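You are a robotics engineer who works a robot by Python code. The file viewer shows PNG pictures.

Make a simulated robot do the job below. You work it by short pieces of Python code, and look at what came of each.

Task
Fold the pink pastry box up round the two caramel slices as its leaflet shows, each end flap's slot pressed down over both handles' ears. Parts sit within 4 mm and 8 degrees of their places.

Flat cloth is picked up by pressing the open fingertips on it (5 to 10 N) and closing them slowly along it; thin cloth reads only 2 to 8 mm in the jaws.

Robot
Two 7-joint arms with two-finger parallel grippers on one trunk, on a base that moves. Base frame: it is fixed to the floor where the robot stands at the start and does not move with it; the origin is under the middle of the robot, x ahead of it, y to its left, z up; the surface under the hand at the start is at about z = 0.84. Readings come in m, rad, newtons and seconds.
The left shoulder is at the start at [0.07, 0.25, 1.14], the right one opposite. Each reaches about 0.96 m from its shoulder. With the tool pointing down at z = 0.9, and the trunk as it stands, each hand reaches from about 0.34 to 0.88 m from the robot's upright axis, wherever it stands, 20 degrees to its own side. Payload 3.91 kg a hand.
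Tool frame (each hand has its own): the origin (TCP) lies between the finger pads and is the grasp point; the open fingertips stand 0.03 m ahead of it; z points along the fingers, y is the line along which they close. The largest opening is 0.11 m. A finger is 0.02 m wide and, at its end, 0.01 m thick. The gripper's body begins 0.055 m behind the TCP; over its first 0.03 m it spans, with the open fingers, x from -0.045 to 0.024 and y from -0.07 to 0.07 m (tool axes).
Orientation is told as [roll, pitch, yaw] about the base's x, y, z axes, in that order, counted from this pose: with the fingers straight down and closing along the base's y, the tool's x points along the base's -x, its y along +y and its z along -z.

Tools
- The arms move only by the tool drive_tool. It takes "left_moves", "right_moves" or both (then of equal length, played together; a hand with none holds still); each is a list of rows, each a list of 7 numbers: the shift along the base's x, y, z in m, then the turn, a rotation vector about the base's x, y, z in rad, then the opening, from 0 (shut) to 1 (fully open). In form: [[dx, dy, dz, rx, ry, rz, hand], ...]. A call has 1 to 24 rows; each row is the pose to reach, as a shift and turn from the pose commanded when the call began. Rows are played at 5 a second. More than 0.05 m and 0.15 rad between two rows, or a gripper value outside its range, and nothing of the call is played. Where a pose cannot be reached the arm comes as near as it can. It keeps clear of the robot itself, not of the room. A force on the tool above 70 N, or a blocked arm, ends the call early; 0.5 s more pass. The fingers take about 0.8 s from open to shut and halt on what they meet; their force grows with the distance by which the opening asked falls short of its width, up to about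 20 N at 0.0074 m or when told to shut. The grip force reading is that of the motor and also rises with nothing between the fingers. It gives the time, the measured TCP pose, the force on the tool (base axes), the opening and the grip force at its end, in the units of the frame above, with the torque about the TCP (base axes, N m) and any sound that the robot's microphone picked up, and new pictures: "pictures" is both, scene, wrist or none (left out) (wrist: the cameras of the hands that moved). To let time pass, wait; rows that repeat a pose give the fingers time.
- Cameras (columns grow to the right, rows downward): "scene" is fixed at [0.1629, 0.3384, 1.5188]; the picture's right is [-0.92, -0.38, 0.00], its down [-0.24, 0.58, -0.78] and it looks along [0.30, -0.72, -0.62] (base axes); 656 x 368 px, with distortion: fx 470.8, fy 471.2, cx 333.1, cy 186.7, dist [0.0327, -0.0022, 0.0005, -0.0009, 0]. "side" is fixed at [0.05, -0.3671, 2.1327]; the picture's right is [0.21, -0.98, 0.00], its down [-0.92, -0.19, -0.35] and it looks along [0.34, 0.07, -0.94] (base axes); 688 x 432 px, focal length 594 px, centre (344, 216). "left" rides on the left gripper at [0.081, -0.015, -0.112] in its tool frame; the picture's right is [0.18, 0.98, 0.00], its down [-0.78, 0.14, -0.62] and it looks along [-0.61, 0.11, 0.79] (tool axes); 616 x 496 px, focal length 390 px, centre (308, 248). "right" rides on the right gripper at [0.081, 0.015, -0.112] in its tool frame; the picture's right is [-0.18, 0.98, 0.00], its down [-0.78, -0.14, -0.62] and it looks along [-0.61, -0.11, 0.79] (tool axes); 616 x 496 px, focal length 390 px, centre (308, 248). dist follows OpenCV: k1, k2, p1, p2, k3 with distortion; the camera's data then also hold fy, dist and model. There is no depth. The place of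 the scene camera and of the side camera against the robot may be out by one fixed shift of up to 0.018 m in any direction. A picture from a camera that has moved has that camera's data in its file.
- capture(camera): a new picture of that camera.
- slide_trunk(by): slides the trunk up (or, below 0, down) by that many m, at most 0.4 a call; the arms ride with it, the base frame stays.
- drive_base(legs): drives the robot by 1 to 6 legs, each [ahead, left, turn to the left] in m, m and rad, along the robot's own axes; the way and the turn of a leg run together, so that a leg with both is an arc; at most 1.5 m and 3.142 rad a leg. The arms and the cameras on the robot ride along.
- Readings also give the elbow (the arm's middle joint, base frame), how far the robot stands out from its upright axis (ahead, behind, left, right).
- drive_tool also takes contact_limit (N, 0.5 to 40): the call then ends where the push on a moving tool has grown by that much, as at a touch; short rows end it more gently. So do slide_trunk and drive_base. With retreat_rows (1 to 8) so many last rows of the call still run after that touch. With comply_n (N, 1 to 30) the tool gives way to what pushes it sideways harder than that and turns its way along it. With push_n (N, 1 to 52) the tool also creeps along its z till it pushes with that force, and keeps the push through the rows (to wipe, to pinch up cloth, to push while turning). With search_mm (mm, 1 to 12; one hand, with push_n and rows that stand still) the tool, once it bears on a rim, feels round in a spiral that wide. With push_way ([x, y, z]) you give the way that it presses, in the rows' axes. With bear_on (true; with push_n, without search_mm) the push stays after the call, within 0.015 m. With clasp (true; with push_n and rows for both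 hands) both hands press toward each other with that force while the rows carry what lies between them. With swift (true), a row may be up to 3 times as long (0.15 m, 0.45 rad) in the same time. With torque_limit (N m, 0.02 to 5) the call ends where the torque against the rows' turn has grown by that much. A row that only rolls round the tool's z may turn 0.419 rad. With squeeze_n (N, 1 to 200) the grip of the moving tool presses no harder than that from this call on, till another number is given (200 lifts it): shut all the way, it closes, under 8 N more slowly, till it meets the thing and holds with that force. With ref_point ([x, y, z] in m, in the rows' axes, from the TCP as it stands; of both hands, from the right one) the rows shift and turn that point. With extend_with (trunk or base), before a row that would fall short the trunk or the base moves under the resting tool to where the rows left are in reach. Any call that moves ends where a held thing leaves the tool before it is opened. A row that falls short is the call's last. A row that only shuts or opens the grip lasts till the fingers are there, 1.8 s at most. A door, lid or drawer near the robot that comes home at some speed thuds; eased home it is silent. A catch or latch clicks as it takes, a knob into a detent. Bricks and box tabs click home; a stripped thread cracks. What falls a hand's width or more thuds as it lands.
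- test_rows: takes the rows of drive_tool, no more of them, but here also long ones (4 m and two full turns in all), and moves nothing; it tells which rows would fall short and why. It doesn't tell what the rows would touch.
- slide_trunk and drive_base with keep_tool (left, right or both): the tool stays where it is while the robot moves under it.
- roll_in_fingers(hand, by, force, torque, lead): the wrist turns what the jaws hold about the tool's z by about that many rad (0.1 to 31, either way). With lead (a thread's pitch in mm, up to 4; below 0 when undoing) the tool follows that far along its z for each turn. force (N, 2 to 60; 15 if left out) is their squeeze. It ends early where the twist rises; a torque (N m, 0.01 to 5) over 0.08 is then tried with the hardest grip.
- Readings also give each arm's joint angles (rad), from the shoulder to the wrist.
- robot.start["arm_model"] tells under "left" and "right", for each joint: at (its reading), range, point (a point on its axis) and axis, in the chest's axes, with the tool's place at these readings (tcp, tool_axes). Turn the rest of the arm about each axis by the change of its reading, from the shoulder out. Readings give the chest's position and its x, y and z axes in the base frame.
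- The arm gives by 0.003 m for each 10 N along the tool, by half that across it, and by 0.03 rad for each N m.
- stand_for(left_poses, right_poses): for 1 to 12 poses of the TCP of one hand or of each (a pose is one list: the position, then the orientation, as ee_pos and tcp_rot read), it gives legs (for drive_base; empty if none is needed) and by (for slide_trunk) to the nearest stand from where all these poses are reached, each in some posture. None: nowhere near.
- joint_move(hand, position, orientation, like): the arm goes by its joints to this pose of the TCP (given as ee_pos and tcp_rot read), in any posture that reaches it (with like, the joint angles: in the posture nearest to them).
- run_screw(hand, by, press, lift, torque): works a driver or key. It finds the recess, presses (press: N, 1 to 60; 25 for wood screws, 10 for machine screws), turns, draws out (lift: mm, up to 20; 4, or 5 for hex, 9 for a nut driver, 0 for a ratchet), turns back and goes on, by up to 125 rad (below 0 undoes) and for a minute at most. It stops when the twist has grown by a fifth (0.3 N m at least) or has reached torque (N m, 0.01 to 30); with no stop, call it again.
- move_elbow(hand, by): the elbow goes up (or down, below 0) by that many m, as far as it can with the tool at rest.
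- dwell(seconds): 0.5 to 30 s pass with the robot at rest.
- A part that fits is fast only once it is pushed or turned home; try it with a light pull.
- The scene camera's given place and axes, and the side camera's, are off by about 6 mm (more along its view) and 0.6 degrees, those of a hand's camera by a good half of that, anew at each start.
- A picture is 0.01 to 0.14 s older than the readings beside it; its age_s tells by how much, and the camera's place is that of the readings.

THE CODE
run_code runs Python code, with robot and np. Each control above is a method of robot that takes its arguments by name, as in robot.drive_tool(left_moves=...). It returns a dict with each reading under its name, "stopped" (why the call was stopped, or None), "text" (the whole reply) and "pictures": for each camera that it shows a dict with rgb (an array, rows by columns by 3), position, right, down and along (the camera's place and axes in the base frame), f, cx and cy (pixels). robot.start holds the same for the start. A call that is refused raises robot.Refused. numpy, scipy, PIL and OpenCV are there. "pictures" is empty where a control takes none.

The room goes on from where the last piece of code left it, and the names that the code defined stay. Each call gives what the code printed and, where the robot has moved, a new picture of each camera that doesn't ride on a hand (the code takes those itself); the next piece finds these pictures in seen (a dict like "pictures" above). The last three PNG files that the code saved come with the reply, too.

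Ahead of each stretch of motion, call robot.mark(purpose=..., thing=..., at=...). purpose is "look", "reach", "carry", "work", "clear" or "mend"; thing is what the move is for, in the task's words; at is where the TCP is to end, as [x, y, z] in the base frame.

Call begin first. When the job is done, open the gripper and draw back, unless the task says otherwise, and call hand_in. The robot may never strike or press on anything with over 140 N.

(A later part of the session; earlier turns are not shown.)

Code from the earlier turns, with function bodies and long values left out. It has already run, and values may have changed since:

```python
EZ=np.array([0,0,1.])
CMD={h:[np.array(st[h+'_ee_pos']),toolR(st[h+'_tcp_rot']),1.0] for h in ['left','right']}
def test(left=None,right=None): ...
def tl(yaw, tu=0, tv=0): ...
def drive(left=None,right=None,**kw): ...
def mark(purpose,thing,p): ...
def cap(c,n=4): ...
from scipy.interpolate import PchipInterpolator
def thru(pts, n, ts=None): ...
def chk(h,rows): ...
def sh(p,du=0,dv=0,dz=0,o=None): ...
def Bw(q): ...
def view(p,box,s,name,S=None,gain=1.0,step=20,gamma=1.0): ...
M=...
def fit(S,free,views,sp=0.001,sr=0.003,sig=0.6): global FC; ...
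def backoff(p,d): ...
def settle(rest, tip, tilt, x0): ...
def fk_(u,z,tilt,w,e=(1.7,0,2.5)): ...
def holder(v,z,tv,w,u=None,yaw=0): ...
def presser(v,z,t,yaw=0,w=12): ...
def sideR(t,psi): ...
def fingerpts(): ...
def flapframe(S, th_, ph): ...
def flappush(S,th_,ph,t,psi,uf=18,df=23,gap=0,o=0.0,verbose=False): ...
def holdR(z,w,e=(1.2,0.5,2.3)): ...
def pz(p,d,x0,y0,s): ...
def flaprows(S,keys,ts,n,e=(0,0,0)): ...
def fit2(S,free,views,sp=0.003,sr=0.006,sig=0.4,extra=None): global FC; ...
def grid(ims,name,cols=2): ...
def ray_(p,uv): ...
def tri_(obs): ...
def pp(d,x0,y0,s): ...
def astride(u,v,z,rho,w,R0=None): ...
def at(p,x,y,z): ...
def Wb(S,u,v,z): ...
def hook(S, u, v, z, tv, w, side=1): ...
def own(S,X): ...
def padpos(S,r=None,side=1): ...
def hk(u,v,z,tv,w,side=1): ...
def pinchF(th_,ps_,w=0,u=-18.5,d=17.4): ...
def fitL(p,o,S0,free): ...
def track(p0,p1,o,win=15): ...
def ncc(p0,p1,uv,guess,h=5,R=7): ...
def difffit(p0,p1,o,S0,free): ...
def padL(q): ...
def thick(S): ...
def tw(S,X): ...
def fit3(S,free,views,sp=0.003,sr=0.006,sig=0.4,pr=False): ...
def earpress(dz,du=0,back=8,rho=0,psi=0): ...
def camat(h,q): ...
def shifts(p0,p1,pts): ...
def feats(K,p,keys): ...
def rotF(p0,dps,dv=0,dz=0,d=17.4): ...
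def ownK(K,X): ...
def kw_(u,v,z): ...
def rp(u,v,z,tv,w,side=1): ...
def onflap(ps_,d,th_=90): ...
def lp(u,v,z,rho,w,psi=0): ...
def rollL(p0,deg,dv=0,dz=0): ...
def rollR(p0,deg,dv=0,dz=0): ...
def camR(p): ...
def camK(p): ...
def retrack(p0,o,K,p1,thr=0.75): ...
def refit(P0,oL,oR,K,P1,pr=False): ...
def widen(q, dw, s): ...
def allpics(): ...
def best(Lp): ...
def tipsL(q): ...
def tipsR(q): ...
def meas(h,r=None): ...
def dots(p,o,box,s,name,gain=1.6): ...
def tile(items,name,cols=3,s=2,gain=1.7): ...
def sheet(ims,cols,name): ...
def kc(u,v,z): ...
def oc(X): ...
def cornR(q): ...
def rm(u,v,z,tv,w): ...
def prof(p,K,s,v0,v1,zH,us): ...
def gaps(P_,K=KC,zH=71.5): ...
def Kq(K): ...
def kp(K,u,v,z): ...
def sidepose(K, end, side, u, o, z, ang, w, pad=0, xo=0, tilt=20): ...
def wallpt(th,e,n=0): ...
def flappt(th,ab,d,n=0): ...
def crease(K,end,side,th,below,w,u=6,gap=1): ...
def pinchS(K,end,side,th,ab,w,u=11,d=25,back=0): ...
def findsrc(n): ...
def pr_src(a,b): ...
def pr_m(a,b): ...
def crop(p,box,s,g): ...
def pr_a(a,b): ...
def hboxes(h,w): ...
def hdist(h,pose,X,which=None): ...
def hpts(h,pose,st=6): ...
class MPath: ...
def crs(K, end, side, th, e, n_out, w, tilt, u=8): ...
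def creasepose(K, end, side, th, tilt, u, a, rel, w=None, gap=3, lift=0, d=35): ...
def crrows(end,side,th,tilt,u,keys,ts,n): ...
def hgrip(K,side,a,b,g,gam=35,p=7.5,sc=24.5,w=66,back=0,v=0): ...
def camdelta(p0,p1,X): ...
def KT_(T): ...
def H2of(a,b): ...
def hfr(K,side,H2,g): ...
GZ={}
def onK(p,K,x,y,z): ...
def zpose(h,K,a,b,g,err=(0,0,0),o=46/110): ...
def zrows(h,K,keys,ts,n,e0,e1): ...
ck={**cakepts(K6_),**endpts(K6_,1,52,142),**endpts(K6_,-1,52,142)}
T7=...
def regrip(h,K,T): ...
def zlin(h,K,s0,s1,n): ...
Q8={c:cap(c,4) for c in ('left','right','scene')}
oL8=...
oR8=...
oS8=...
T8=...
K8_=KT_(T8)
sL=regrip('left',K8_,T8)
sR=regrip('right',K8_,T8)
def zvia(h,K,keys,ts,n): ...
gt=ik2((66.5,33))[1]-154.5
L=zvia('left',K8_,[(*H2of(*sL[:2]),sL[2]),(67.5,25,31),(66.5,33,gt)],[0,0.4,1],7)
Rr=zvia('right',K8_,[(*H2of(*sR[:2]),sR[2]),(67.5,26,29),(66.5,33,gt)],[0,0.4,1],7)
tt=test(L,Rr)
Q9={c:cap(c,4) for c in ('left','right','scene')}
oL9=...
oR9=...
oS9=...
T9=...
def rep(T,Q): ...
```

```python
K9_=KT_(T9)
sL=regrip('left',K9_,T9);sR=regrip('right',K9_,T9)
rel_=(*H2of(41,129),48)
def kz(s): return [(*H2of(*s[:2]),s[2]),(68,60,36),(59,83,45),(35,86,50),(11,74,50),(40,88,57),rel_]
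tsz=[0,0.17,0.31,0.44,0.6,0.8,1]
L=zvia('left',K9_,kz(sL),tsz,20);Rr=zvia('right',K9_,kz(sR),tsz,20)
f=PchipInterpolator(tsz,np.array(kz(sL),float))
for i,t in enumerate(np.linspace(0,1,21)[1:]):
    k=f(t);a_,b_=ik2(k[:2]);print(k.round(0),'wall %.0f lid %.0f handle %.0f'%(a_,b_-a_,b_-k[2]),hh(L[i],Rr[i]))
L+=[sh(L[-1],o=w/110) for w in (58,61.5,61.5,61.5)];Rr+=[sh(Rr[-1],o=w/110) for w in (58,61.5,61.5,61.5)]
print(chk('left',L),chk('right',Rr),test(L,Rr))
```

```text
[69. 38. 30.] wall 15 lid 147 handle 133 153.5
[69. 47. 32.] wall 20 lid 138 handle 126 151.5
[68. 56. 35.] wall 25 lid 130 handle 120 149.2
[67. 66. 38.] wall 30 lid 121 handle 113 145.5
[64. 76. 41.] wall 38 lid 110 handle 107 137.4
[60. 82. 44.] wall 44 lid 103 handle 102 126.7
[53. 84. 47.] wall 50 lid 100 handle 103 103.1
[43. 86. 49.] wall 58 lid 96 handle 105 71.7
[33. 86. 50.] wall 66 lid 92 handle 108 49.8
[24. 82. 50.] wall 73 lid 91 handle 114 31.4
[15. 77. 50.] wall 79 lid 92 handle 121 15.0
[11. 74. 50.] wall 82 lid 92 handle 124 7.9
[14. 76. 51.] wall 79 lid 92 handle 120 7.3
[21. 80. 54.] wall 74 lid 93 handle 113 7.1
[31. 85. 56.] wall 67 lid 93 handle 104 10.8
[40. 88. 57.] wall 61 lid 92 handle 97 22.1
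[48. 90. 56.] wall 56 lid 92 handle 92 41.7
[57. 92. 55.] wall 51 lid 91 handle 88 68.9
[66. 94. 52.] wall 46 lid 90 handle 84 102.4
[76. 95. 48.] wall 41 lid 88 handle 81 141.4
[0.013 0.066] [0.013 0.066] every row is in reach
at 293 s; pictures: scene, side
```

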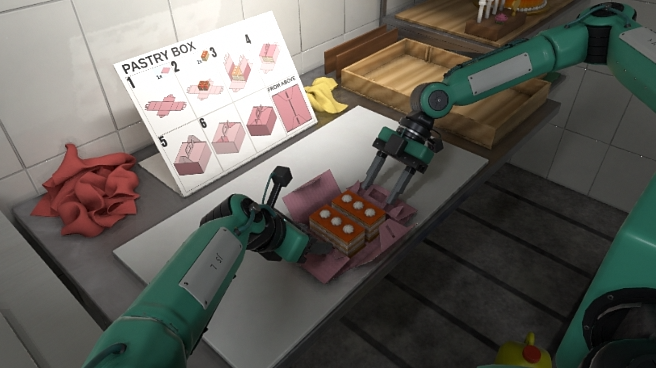

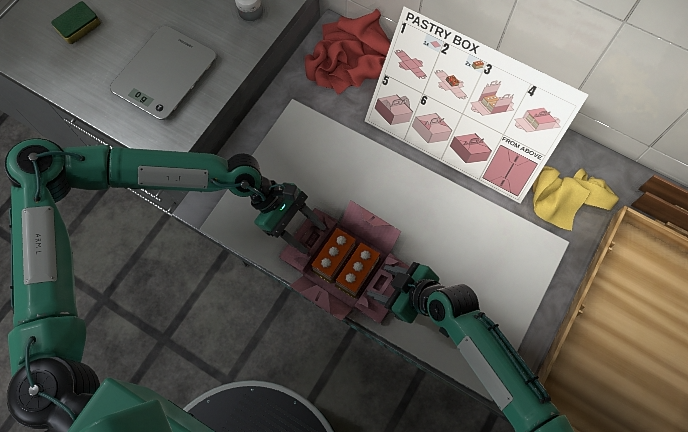

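```python
def kz(s): return [(*H2of(*s[:2]),s[2]),(68,60,34),(59,83,40),(35,86,42),(12,75,41),(40,88,45),rel_]
L=zvia('left',K9_,kz(sL),tsz,20);Rr=zvia('right',K9_,kz(sR),tsz,20)
hmin=min(hh(a,b) for a,b in zip(L,Rr));print(hmin);assert hmin>18
L+=[sh(L[-1],o=w/110) for w in (58,61.5,61.5,61.5)];Rr+=[sh(Rr[-1],o=w/110) for w in (58,61.5,61.5,61.5)]
tt=test(L,Rr);print(chk('left',L),chk('right',Rr),tt);assert 'every row' in tt
mark('work','side walls of the box',Rr[11][0])
r=drive(left=L,right=Rr)
QA={c:cap(c,4) for c in ('left','right','scene')}
TA=dict(T9,aL=41,bL=129,gL=48,aR=41,bR=129,gR=48)
view(QA['left'],(0,0,616,350),2,'l.png',None,2.0);view(QA['right'],(0,0,616,350),2,'r.png',None,1.8);view(QA['scene'],(260,120,460,300),6,'s.png',None,1.6)
```

```text
33.2
[0.012 0.043] [0.012 0.043] every row is in reach
t 297.6 stopped: None
left B [100.9  -0.7 135.7] z [-0.463 -0.019 -0.886] y [ 0.055 -0.998 -0.007] F [0.7 0.5 0.8] T [-0.025 -0.012  0.   ] w 0.061 g 0.0 q [ 1.93  0.69 -2.    1.83 -1.04  0.92 -0.71]
right B [-94.2 -12.1 133.7] z [ 0.378  0.025 -0.925] y [ 0.054 -0.999 -0.005] F [ 0.23  0.66 -0.8 ] T [0.01  0.028 0.02 ] w 0.0611 g 0.1 q [ 1.92  0.67 -1.96  1.88  1.95 -0.98 -0.46]
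  > left_mean force: [-0.03, 0.27, -0.03]
  > right_mean force: [-0.26, -0.15, -0.01]
  > left joints allow a turn about the tool's z of: [2.443, -4.189]
  > right joints allow a turn about the tool's z of: [3.84, -2.618]
   left err [-1.3 -1.1 -0.3] [ 0.001 -0.017 -0.001]
   right err [ 2.4 -2.3 -0.5] [-0.001  0.015  0.001]
at 298 s; pictures: scene, side, l.png, r.png, s.png
```

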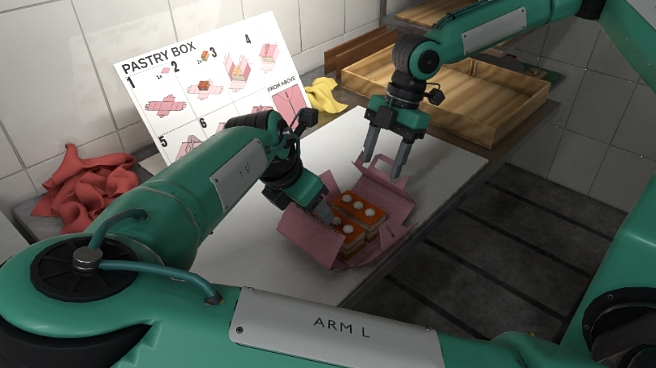

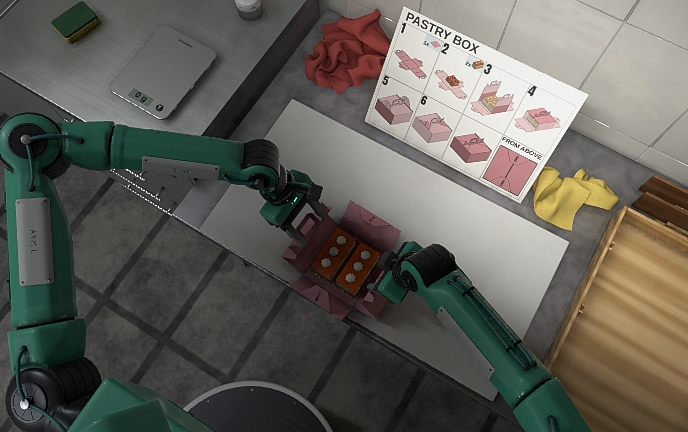

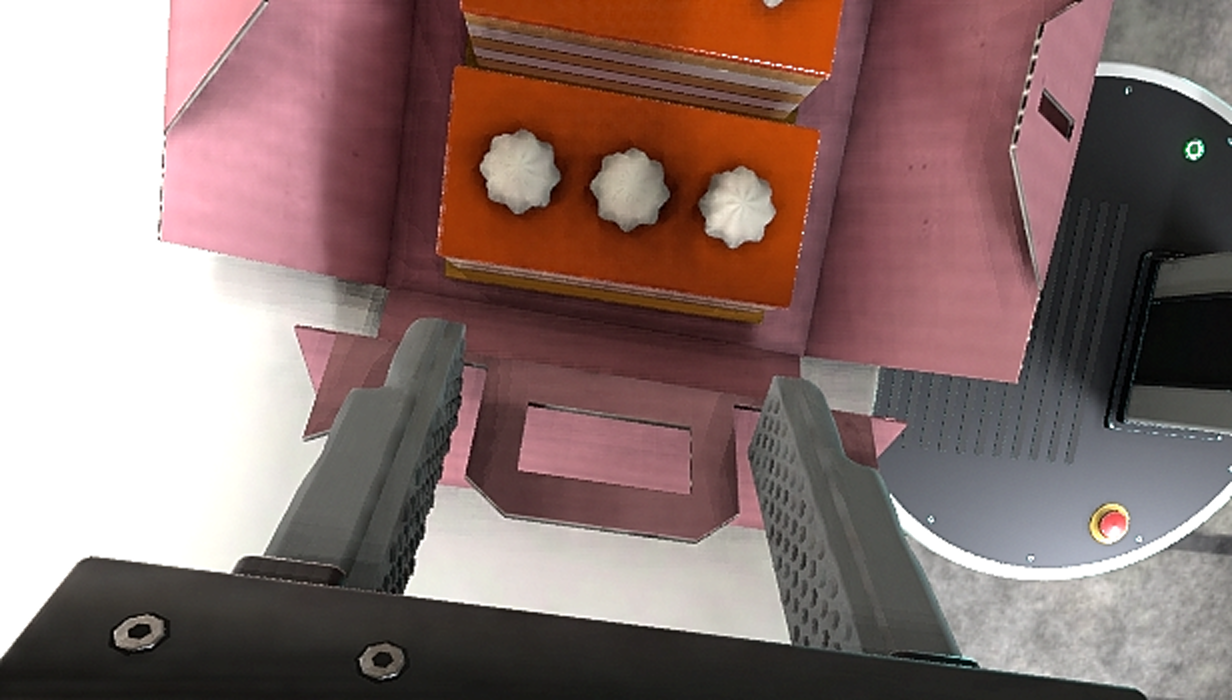

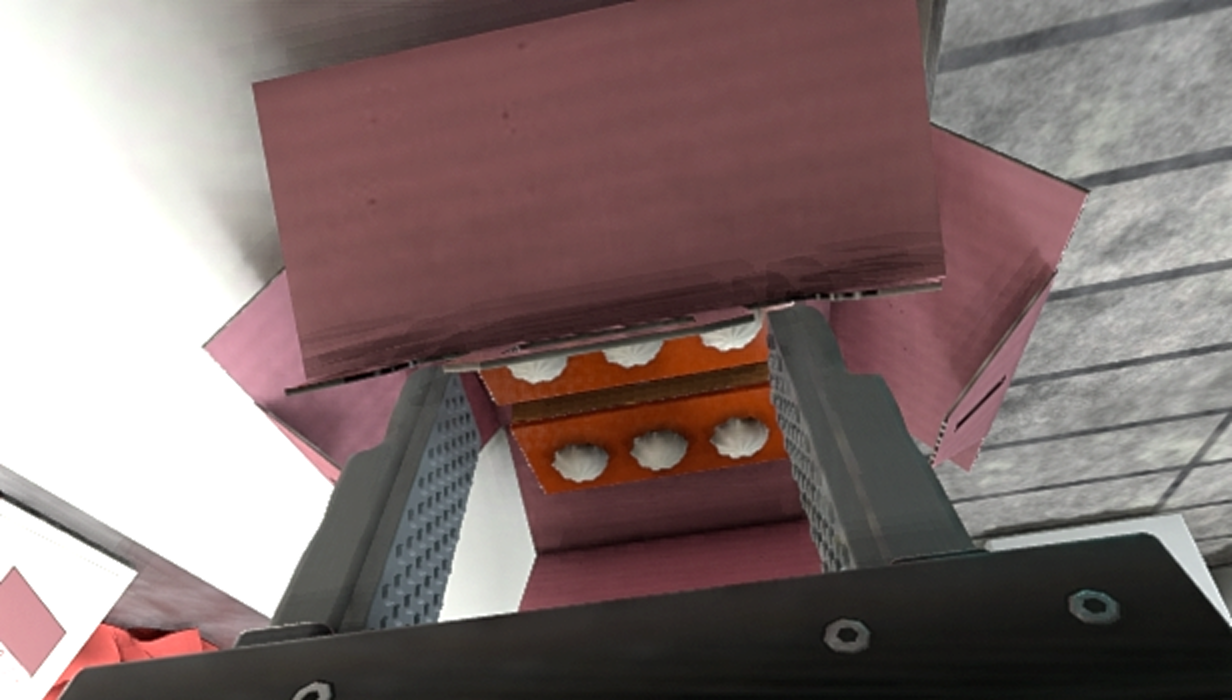

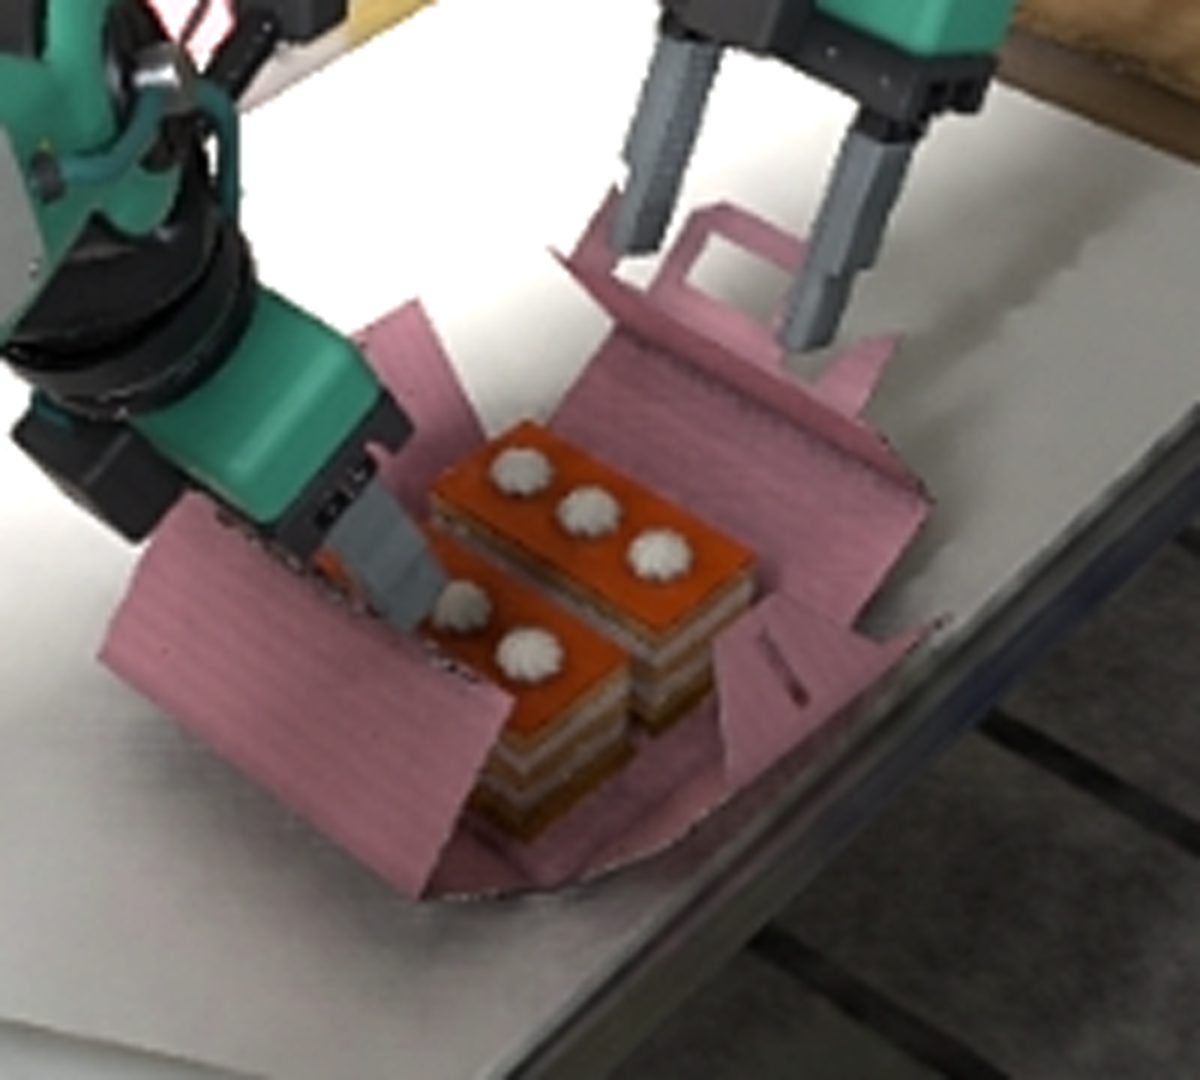

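```python
oLA_=pp({('lid',1,1):(294,326),('lid',1,-1):(907,423),('ear',1,1):(303,440),('top',1,1):(505,516),('top',1,-1):(697,542),('ch',1,1):(467,479),('ch',1,-1):(738,514),('hole0',1,1):(528,402),('hole0',1,-1):(692,427),('hole1',1,1):(518,470),('hole1',1,-1):(691,494),('hroot',1,1):(487,366),('hroot',1,-1):(734,405),('b',1,1):(385,287),('b',1,-1):(803,355),('ew',1,1):(159,240),('ew',1,-1):(1018,382),('fb',1,1):(165,135),('fb',1,-1):(1039,288),('ft',1,-1):(1014,148),('ft',-1,-1):(1043,24),('ft',1,1):(268,0)},0,0,2)
oRA_=pp({('w',-1,1):(252,84),('lid',-1,1):(304,376),('lid',-1,-1):(945,277),('ear',-1,1):(285,392),('ear',-1,-1):(942,287),('ew',-1,1):(202,347),('ew',-1,-1):(1090,190),('fb',-1,-1):(1057,270),('fb',-1,1):(254,402),('ft',-1,-1):(946,421),('ew',1,-1):(969,471),('ch',-1,1):(443,368),('w',1,1):(537,553),('ft',1,-1):(931,466)},0,0,2)
oSA=pp({('w',1,1):(99,655),('w',1,-1):(420,899),('lid',1,-1):(514,697),('w',-1,-1):(935,500),('ear',-1,-1):(897,335),('ear',-1,1):(615,183),('lid',-1,1):(550,246),('ew',-1,1):(416,298),('ew',-1,-1):(947,619),('ft',-1,-1):(775,595),('ft',1,-1):(714,640),('top',-1,1):(723,201)},260,120,6)
TA=fit(dict(TA,aL=38,bL=124,aR=38,bR=124,fF=143),['du','dv','dz','yaw','aL','bL','gL','aR','bR','gR','eN','fN','eF','fF'],[(QA['left'],oLA_),(QA['right'],oRA_),(QA['scene'],oSA)],sp=0.0015,sr=0.004)
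rep(TA,QA)
view(FC[0],(0,0,616,350),2,'l.png',TA,1.6);view(FC[1],(0,0,616,350),2,'r.png',TA,1.8)
```

```text
rms 0.76 {'du': '3.0+-0.7', 'dv': '-5.0+-0.6', 'dz': '-0.9+-0.7', 'yaw': '-2.9+-0.1', 'aL': '36.6+-0.3', 'bL': '126.2+-0.3', 'gL': '46.4+-0.4', 'aR': '34.6+-0.2', 'bR': '124.8+-0.3', 'gR': '45.9+-0.4', 'eN': '51.2+-0.2', 'fN': '140.1+-0.3', 'eF': '52.5+-0.3', 'fF': '142.0+-0.4'} [ 0.5 -1.  -0.1  0.4  0.9 -0.7 -0.4  0.2  0.4  0.2 -1.   1. ]
left lid fold 89.6 handle fold 79.8 [81.7 92.8] gamma 15.9 sc 16.0 p -1.2 v 0.3 corner over lid 14.8
right lid fold 90.2 handle fold 78.9 [84.4 91.9] gamma 21.8 sc 16.1 p -0.9 v -2.8 corner over lid 14.9
at 298 s; pictures: l.png, r.png
```

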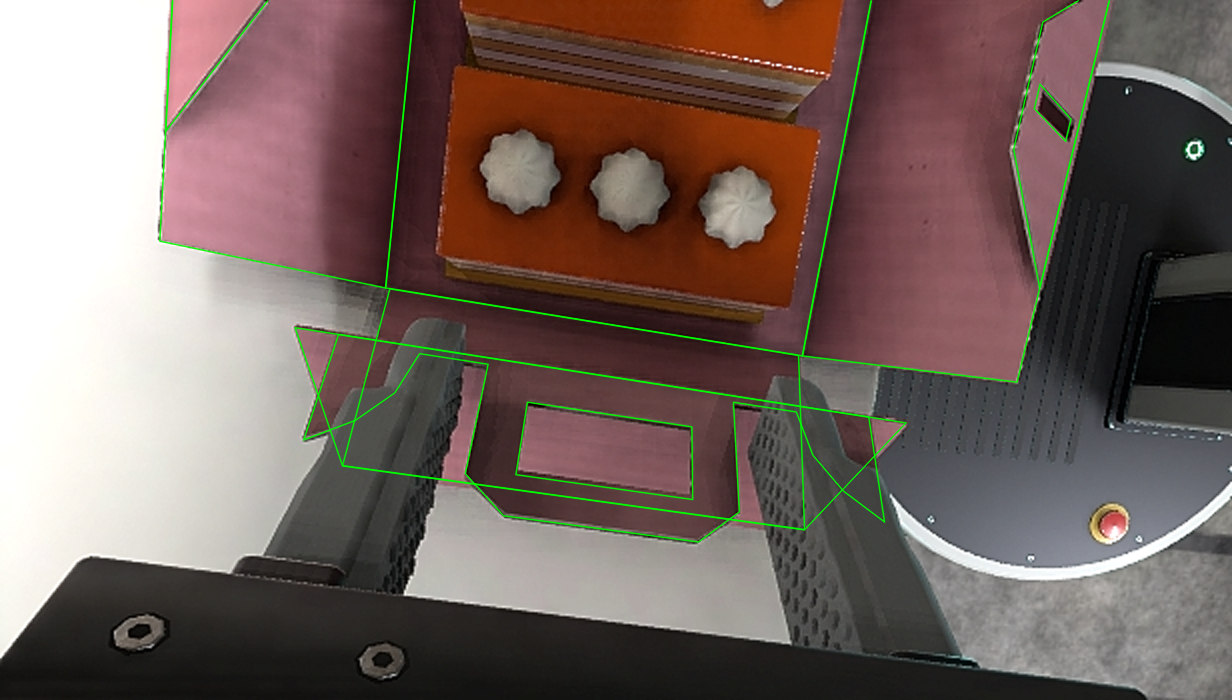

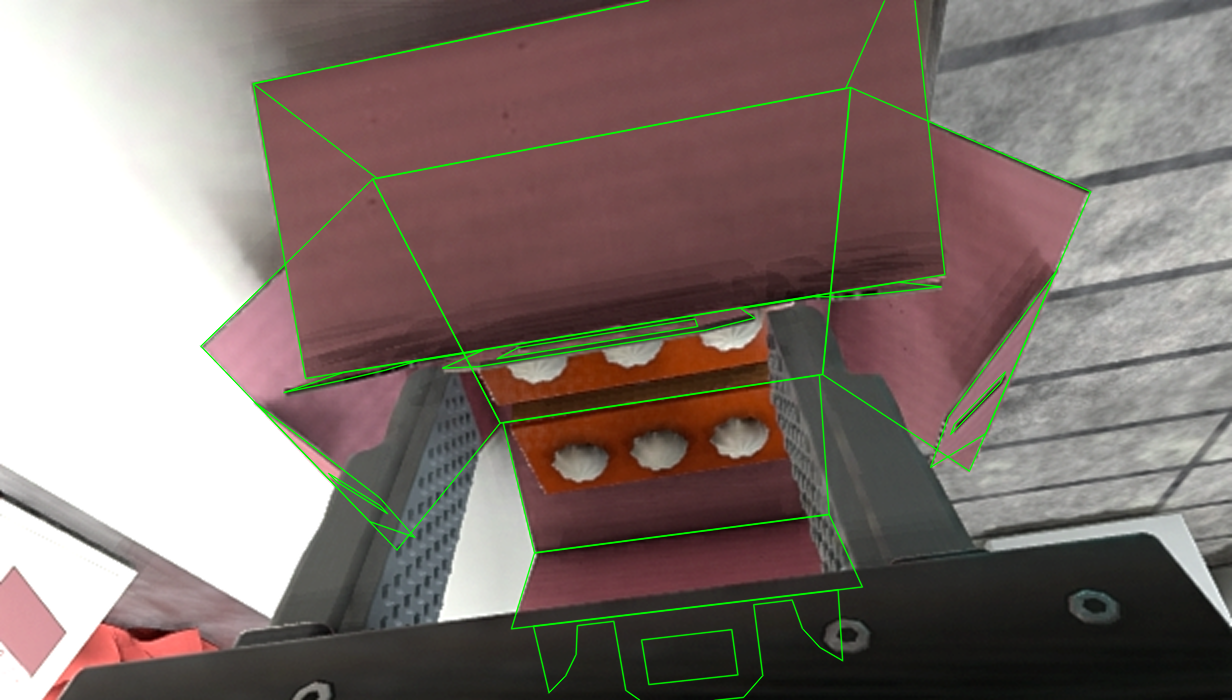

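```python
KA=KT_(TA);K=dict(KA);VF=-12
def fork(K,u,z,tilt,w,v=VF):
    # right hand closing along u; (u,z) = inner edge of its right fingertip
    R=QK_(K)@tl(0,-tilt);return [kp(K,u,v,z)+R[:,1]*w/2000-R[:,2]*0.030,R,w/110]
def settle_on(h,pose,X,n,gap):
    # shift along n (base frame) until the hand is gap mm off the points X
    p=[pose[0]+n*0.02,pose[1],pose[2]]
    for i in range(40):
        d=hdist(h,p,X)[0]-gap
        if abs(d)<0.03: break
        p[0]=p[0]-n*d/1000
    return p
def lpush(K,a,gap=0,tau=42,w=50,e=57):
    C=np.array([66.3,0])+e*dirv(a);T=C-10*dirv(tau+90);n=dirv(a-90)
    q=tipK(K,T[0],0,T[1],QK_(K)@tl(90,90-tau),w);sp_=sidepts(K,1,a,a+90,a+10)
    return settle_on('left',q,np.vstack([sp_['wallL'],sp_['lidL']]),Kq(K)@np.array([n[0],0,n[1]]),0.75+gap)
sL=(TA['aL'],TA['bL'],TA['gL']);sR=(TA['aR'],TA['bR'],TA['gR'])
parts={**sidepts(K,1,*sL),**sidepts(K,-1,*sR),**endpts(K,-1,51,140),**endpts(K,1,52,142),**cakepts(K)}
a=CMD['left'];entW=lpush(K,sL[0],gap=5)
L=thru([a,sh(backoff(a,26),o=0.57),tipK(K,128,0,142,QK_(K)@tl(90,33),60),tipK(K,150,0,95,QK_(K)@tl(90,42),54),tipK(K,146,0,48,QK_(K)@tl(90,48),50),entW],22,[0,0.16,0.36,0.6,0.82,1])
entF=fork(K,-105,98,30,110);preF=backoff(entF,44)
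a=CMD['right'];b=backoff(a,40)
Rr=thru([a,sh(b,o=0.58),[(b[0]+preF[0])/2+0.003*EZ,QK_(K)@tl(45,-26),0.8],preF,entF],22,[0,0.17,0.49,0.81,1])
for i in range(22): print(oc(L[i][0]+L[i][1][:,2]*0.03),clr('left',L[i],parts)[::2],oc(Rr[i][0]+Rr[i][1][:,2]*0.03),clr('right',Rr[i],parts)[0],hh(L[i],Rr[i]))
print(chk('left',L),chk('right',Rr),test(L,Rr))
```

```text
[ 87.8  -0.8 119.7] [(4.0, 'handleL'), ('zmin', 112.9)] [-94.6  -0.  121.1] (4.0, 'handleR') 147.8
[ 91.   -0.8 127.1] [(6.6, 'handleL'), ('zmin', 120.4)] [-99.5   0.  132.8] (11.7, 'handleR') 154.9
[ 95.   -0.9 132.6] [(9.9, 'handleL'), ('zmin', 125.8)] [-102.7   -0.1  141.7] (19.1, 'handleR') 160.7
[ 99.6  -1.  135.7] [(12.2, 'handleL'), ('zmin', 129.0)] [-103.6   -0.5  146.3] (23.2, 'handleR') 167.3
[106.1  -1.1 138.4] [(15.2, 'handleL'), ('zmin', 131.5)] [-102.8   -1.3  149. ] (24.0, 'handleR') 175.2
[114.   -1.3 140.6] [(19.5, 'handleL'), ('zmin', 133.5)] [-101.4   -2.2  151.2] (24.3, 'handleR') 180.9
[121.8  -1.4 142.2] [(24.0, 'handleL'), ('zmin', 135.0)] [-99.5  -3.1 153. ] (23.9, 'handleR') 184.2
[128.1  -1.5 143. ] [(27.7, 'handleL'), ('zmin', 135.6)] [-97.3  -4.1 154.5] (23.2, 'handleR') 186.6
[133.8  -1.6 139.9] [(28.2, 'handleL'), ('zmin', 132.2)] [-95.1  -5.1 155.9] (22.4, 'handleR') 189.1
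[139.6  -1.6 131.8] [(27.0, 'handleL'), ('zmin', 123.9)] [-93.   -6.  157.1] (21.9, 'handleR') 190.5
[144.7  -1.6 120.8] [(28.2, 'handleL'), ('zmin', 112.7)] [-91.1  -6.8 158.3] (21.8, 'handleR') 193.2
[148.4  -1.6 108.9] [(32.8, 'handleL'), ('zmin', 100.5)] [-89.6  -7.8 159.5] (21.8, 'handleR') 196.7
[149.8  -1.6  97.9] [(38.4, 'handleL'), ('zmin', 89.3)] [-88.2  -8.7 160.8] (21.8, 'handleR') 199.2
[149.3  -1.6  88.2] [(43.4, 'handleL'), ('zmin', 79.4)] [-86.9  -9.5 161.9] (21.7, 'handleR') 200.7
[148.6  -1.6  77.9] [(43.1, 'lidL'), ('zmin', 69.0)] [-85.4 -10.4 163. ] (21.6, 'handleR') 200.6
[147.8  -1.6  67.5] [(36.5, 'lidL'), ('zmin', 58.5)] [-83.7 -11.2 163.8] (21.3, 'handleR') 196.9
[146.8  -1.6  57.8] [(30.3, 'lidL'), ('zmin', 48.6)] [-81.7 -12.  164.4] (20.6, 'handleR') 194.5
[145.8  -1.6  49.3] [(24.6, 'lidL'), ('zmin', 39.9)] [-79.2 -12.8 164.5] (19.2, 'handleR') 193.2
[143.4  -1.6  41.5] [(18.4, 'lidL'), ('zmin', 32.1)] [-75.6 -13.4 160.3] (13.6, 'handleR') 187.1
[138.   -1.6  34.3] [(11.3, 'lidL'), ('zmin', 24.9)] [-70.5 -13.4 151.3] (4.3, 'handleR') 176.7
[130.7  -1.5  27.9] [(7.0, 'lidL'), ('zmin', 18.5)] [-64.3 -13.1 139.4] (3.9, 'handleR') 163.8
[122.5  -1.5  22.2] [(5.8, 'lidL'), ('zmin', 12.8)] [-57.7 -12.8 126.5] (4.6, 'handleR') 150.0
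[0.013 0.03 ] [0.015 0.112] every row is in reach
at 298 s; pictures: scene, side
```

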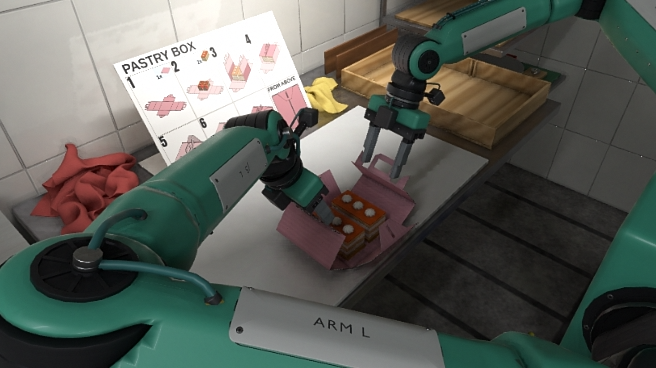

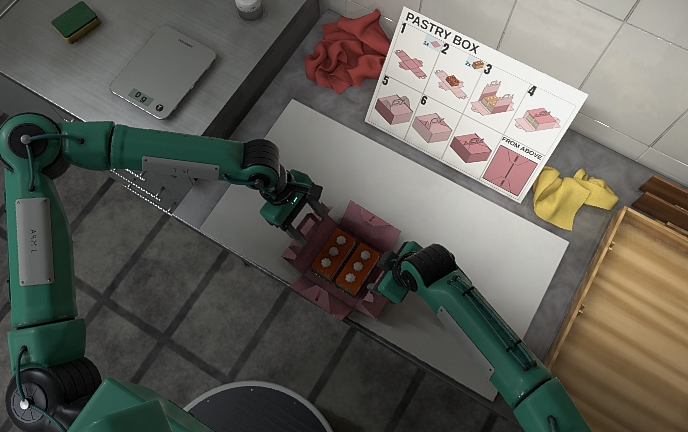

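```python
entF=fork(K,-107,99,30,110);preF=backoff(fork(K,-111,99,30,110),42)
a=CMD['right'];b=backoff(a,38)
Rr=thru([a,sh(b,o=0.58),[(b[0]+preF[0])/2+0.002*EZ,QK_(K)@tl(45,-26),0.82],preF,entF],22,[0,0.17,0.49,0.81,1])
print([clr('right',q,parts)[0][0] for q in Rr])
tt=test(L,Rr);print(chk('left',L),chk('right',Rr),tt);assert 'every row' in tt
mark('reach','both handles of the box',entF[0])
r=drive(left=L,right=Rr)
QB={c:cap(c,4) for c in ('left','right','scene')}
view(QB['left'],(0,0,616,350),2,'l.png',TA,1.8);view(QB['right'],(0,0,616,350),2,'r.png',TA,1.8);view(QB['scene'],(260,120,460,300),6,'s.png',TA,1.6)
```

```text
[3.8, 10.7, 17.7, 21.7, 22.3, 22.4, 22.2, 21.6, 21.2, 21.0, 21.1, 21.4, 21.8, 22.3, 23.0, 23.5, 23.5, 22.5, 17.1, 8.5, 6.4, 5.8]
[0.013 0.03 ] [0.015 0.112] every row is in reach
t 303.2 stopped: None
left B [147.2   1.2  40.6] z [-0.753 -0.031 -0.658] y [ 0.044 -0.999 -0.002] F [-0.06  0.76  0.4 ] T [ 0.013  0.006 -0.03 ] w 0.0503 g 0.0 q [ 1.57  0.9  -1.89  1.78 -0.81  0.73 -1.21]
right B [-69.2 -21.7 149.9] z [ 0.499  0.033 -0.866] y [0.865 0.047 0.5  ] F [ 0.1   0.28 -1.1 ] T [-0.019  0.006 -0.05 ] w 0.1079 g 0.0 q [ 2.11  0.61 -2.18  1.92  2.21 -0.72  0.98]
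  > left joints allow a turn about the tool's z of: [1.92, -4.887]
  > right joints allow a turn about the tool's z of: [2.443, -4.189]
   left err [-0.6 -1.1  0.3] [-0.001 -0.015  0.006]
   right err [ 1.5 -1.  -1.7] [-0.005  0.    -0.007]
at 303 s; pictures: scene, side, l.png, r.png, s.png
```

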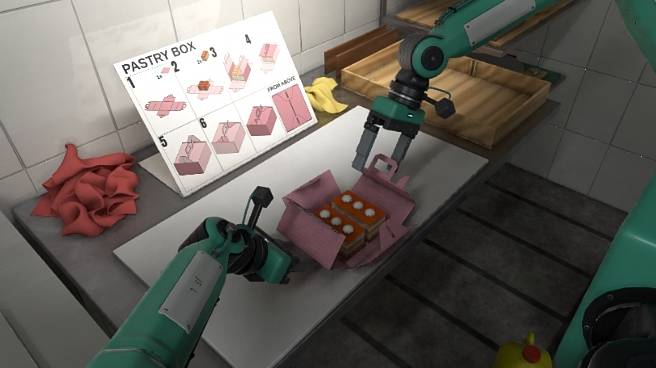

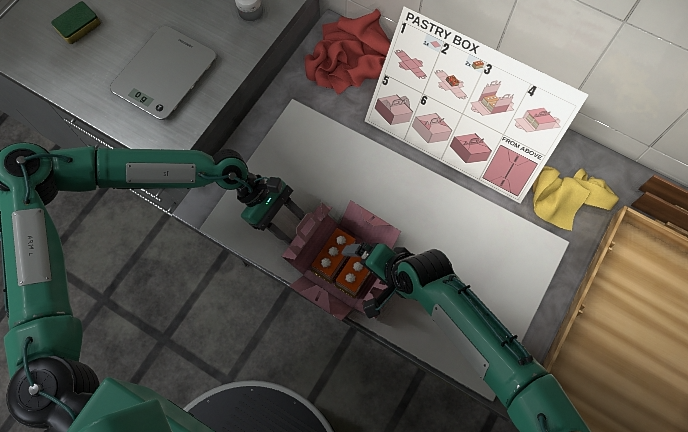

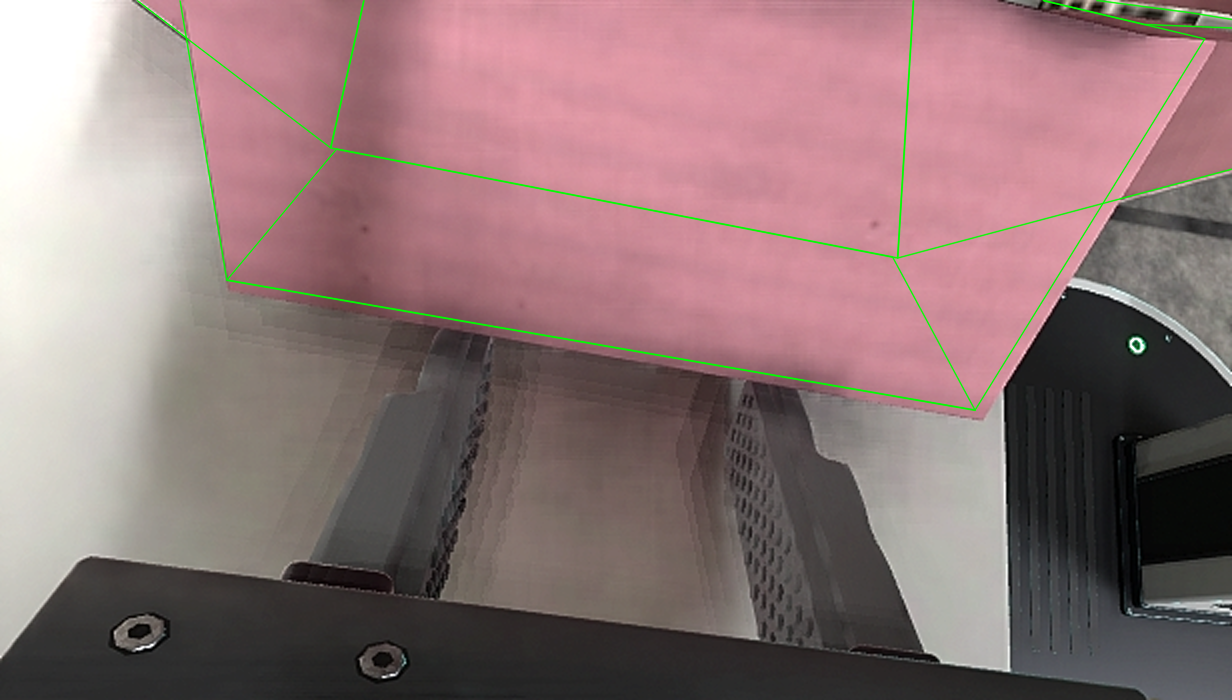

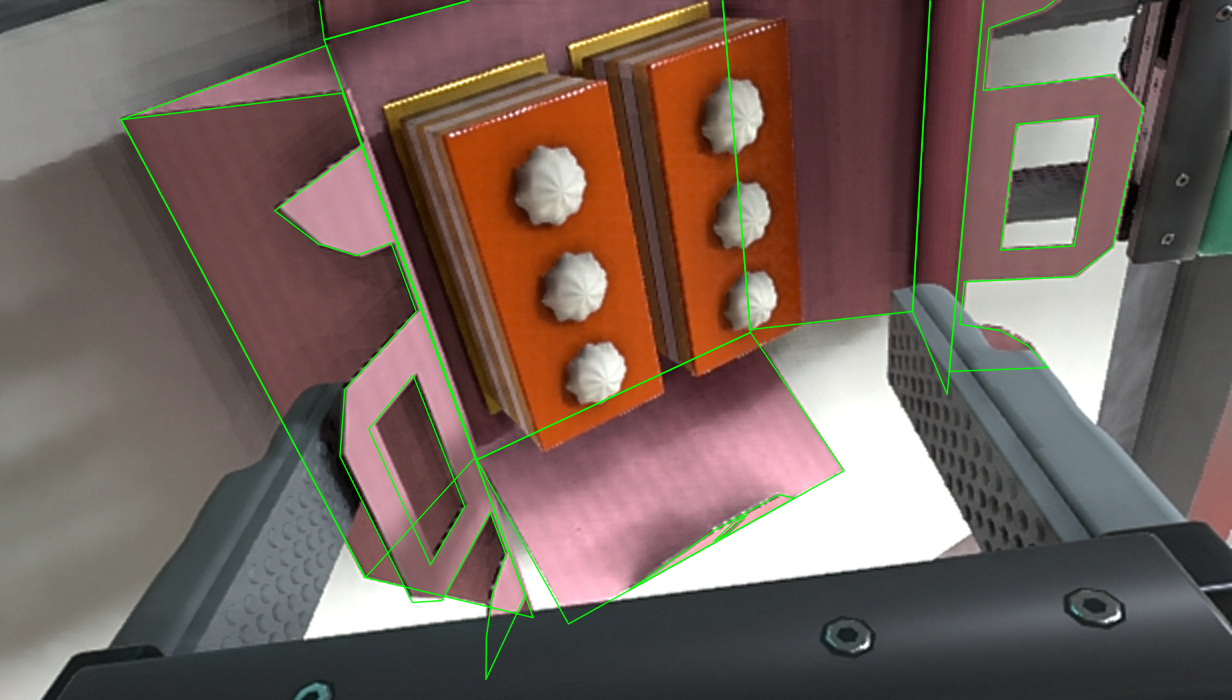

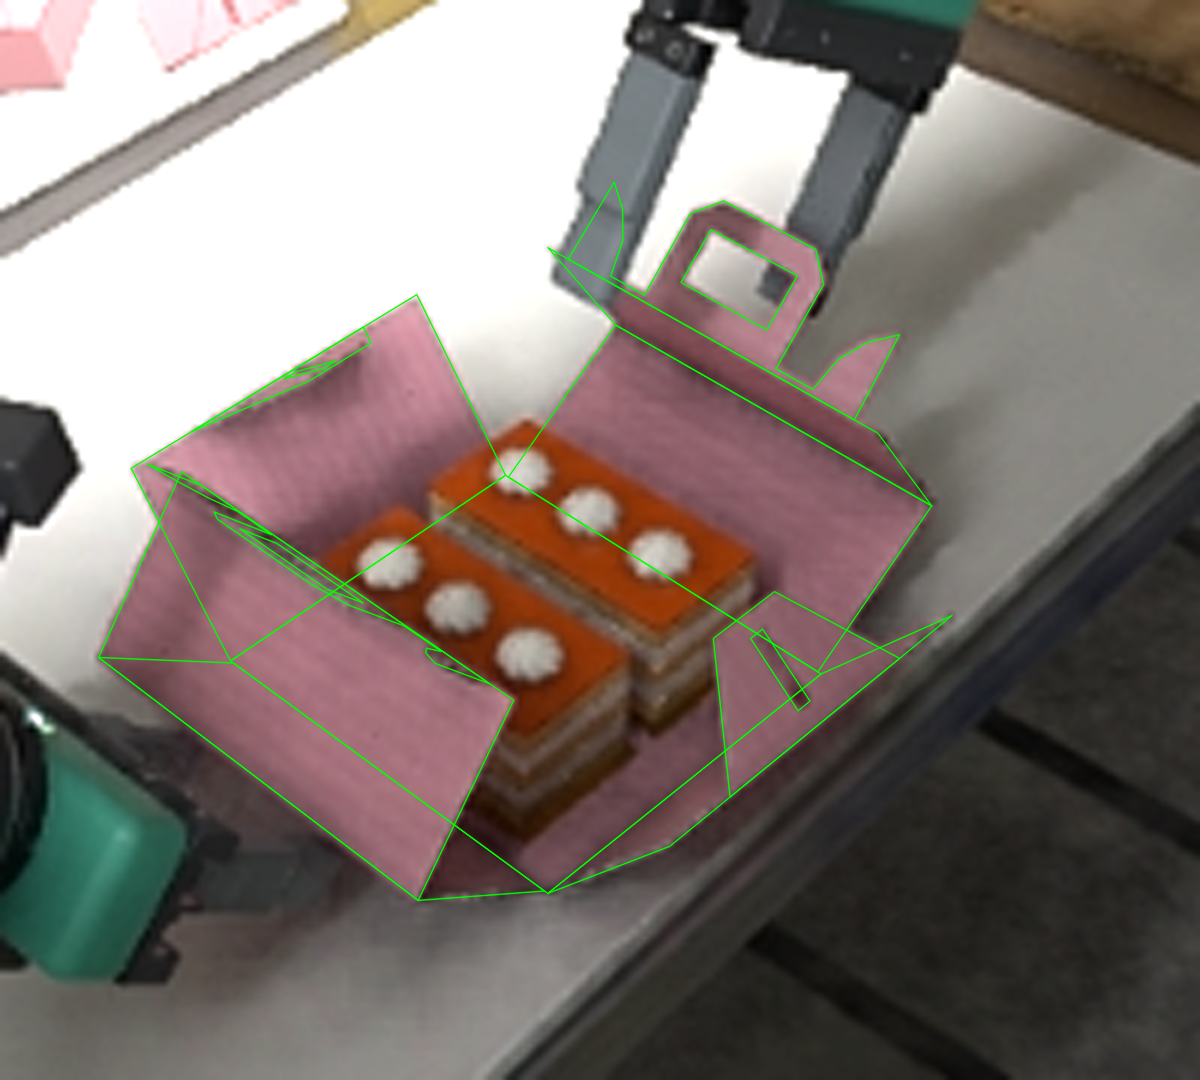

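```python
view(QB['right'],(240,20,410,220),6,'r.png',None,1.3,gamma=1.5)
grid([crop(Q9['left'],(215,20,440,115),6,1.3),crop(QA['left'],(225,50,450,145),6,1.4)],'l.png',1)
view(Q9['right'],(235,215,400,275),8,'s.png',None,1.8)
```

```text
at 303 s; pictures: r.png, l.png, s.png
```

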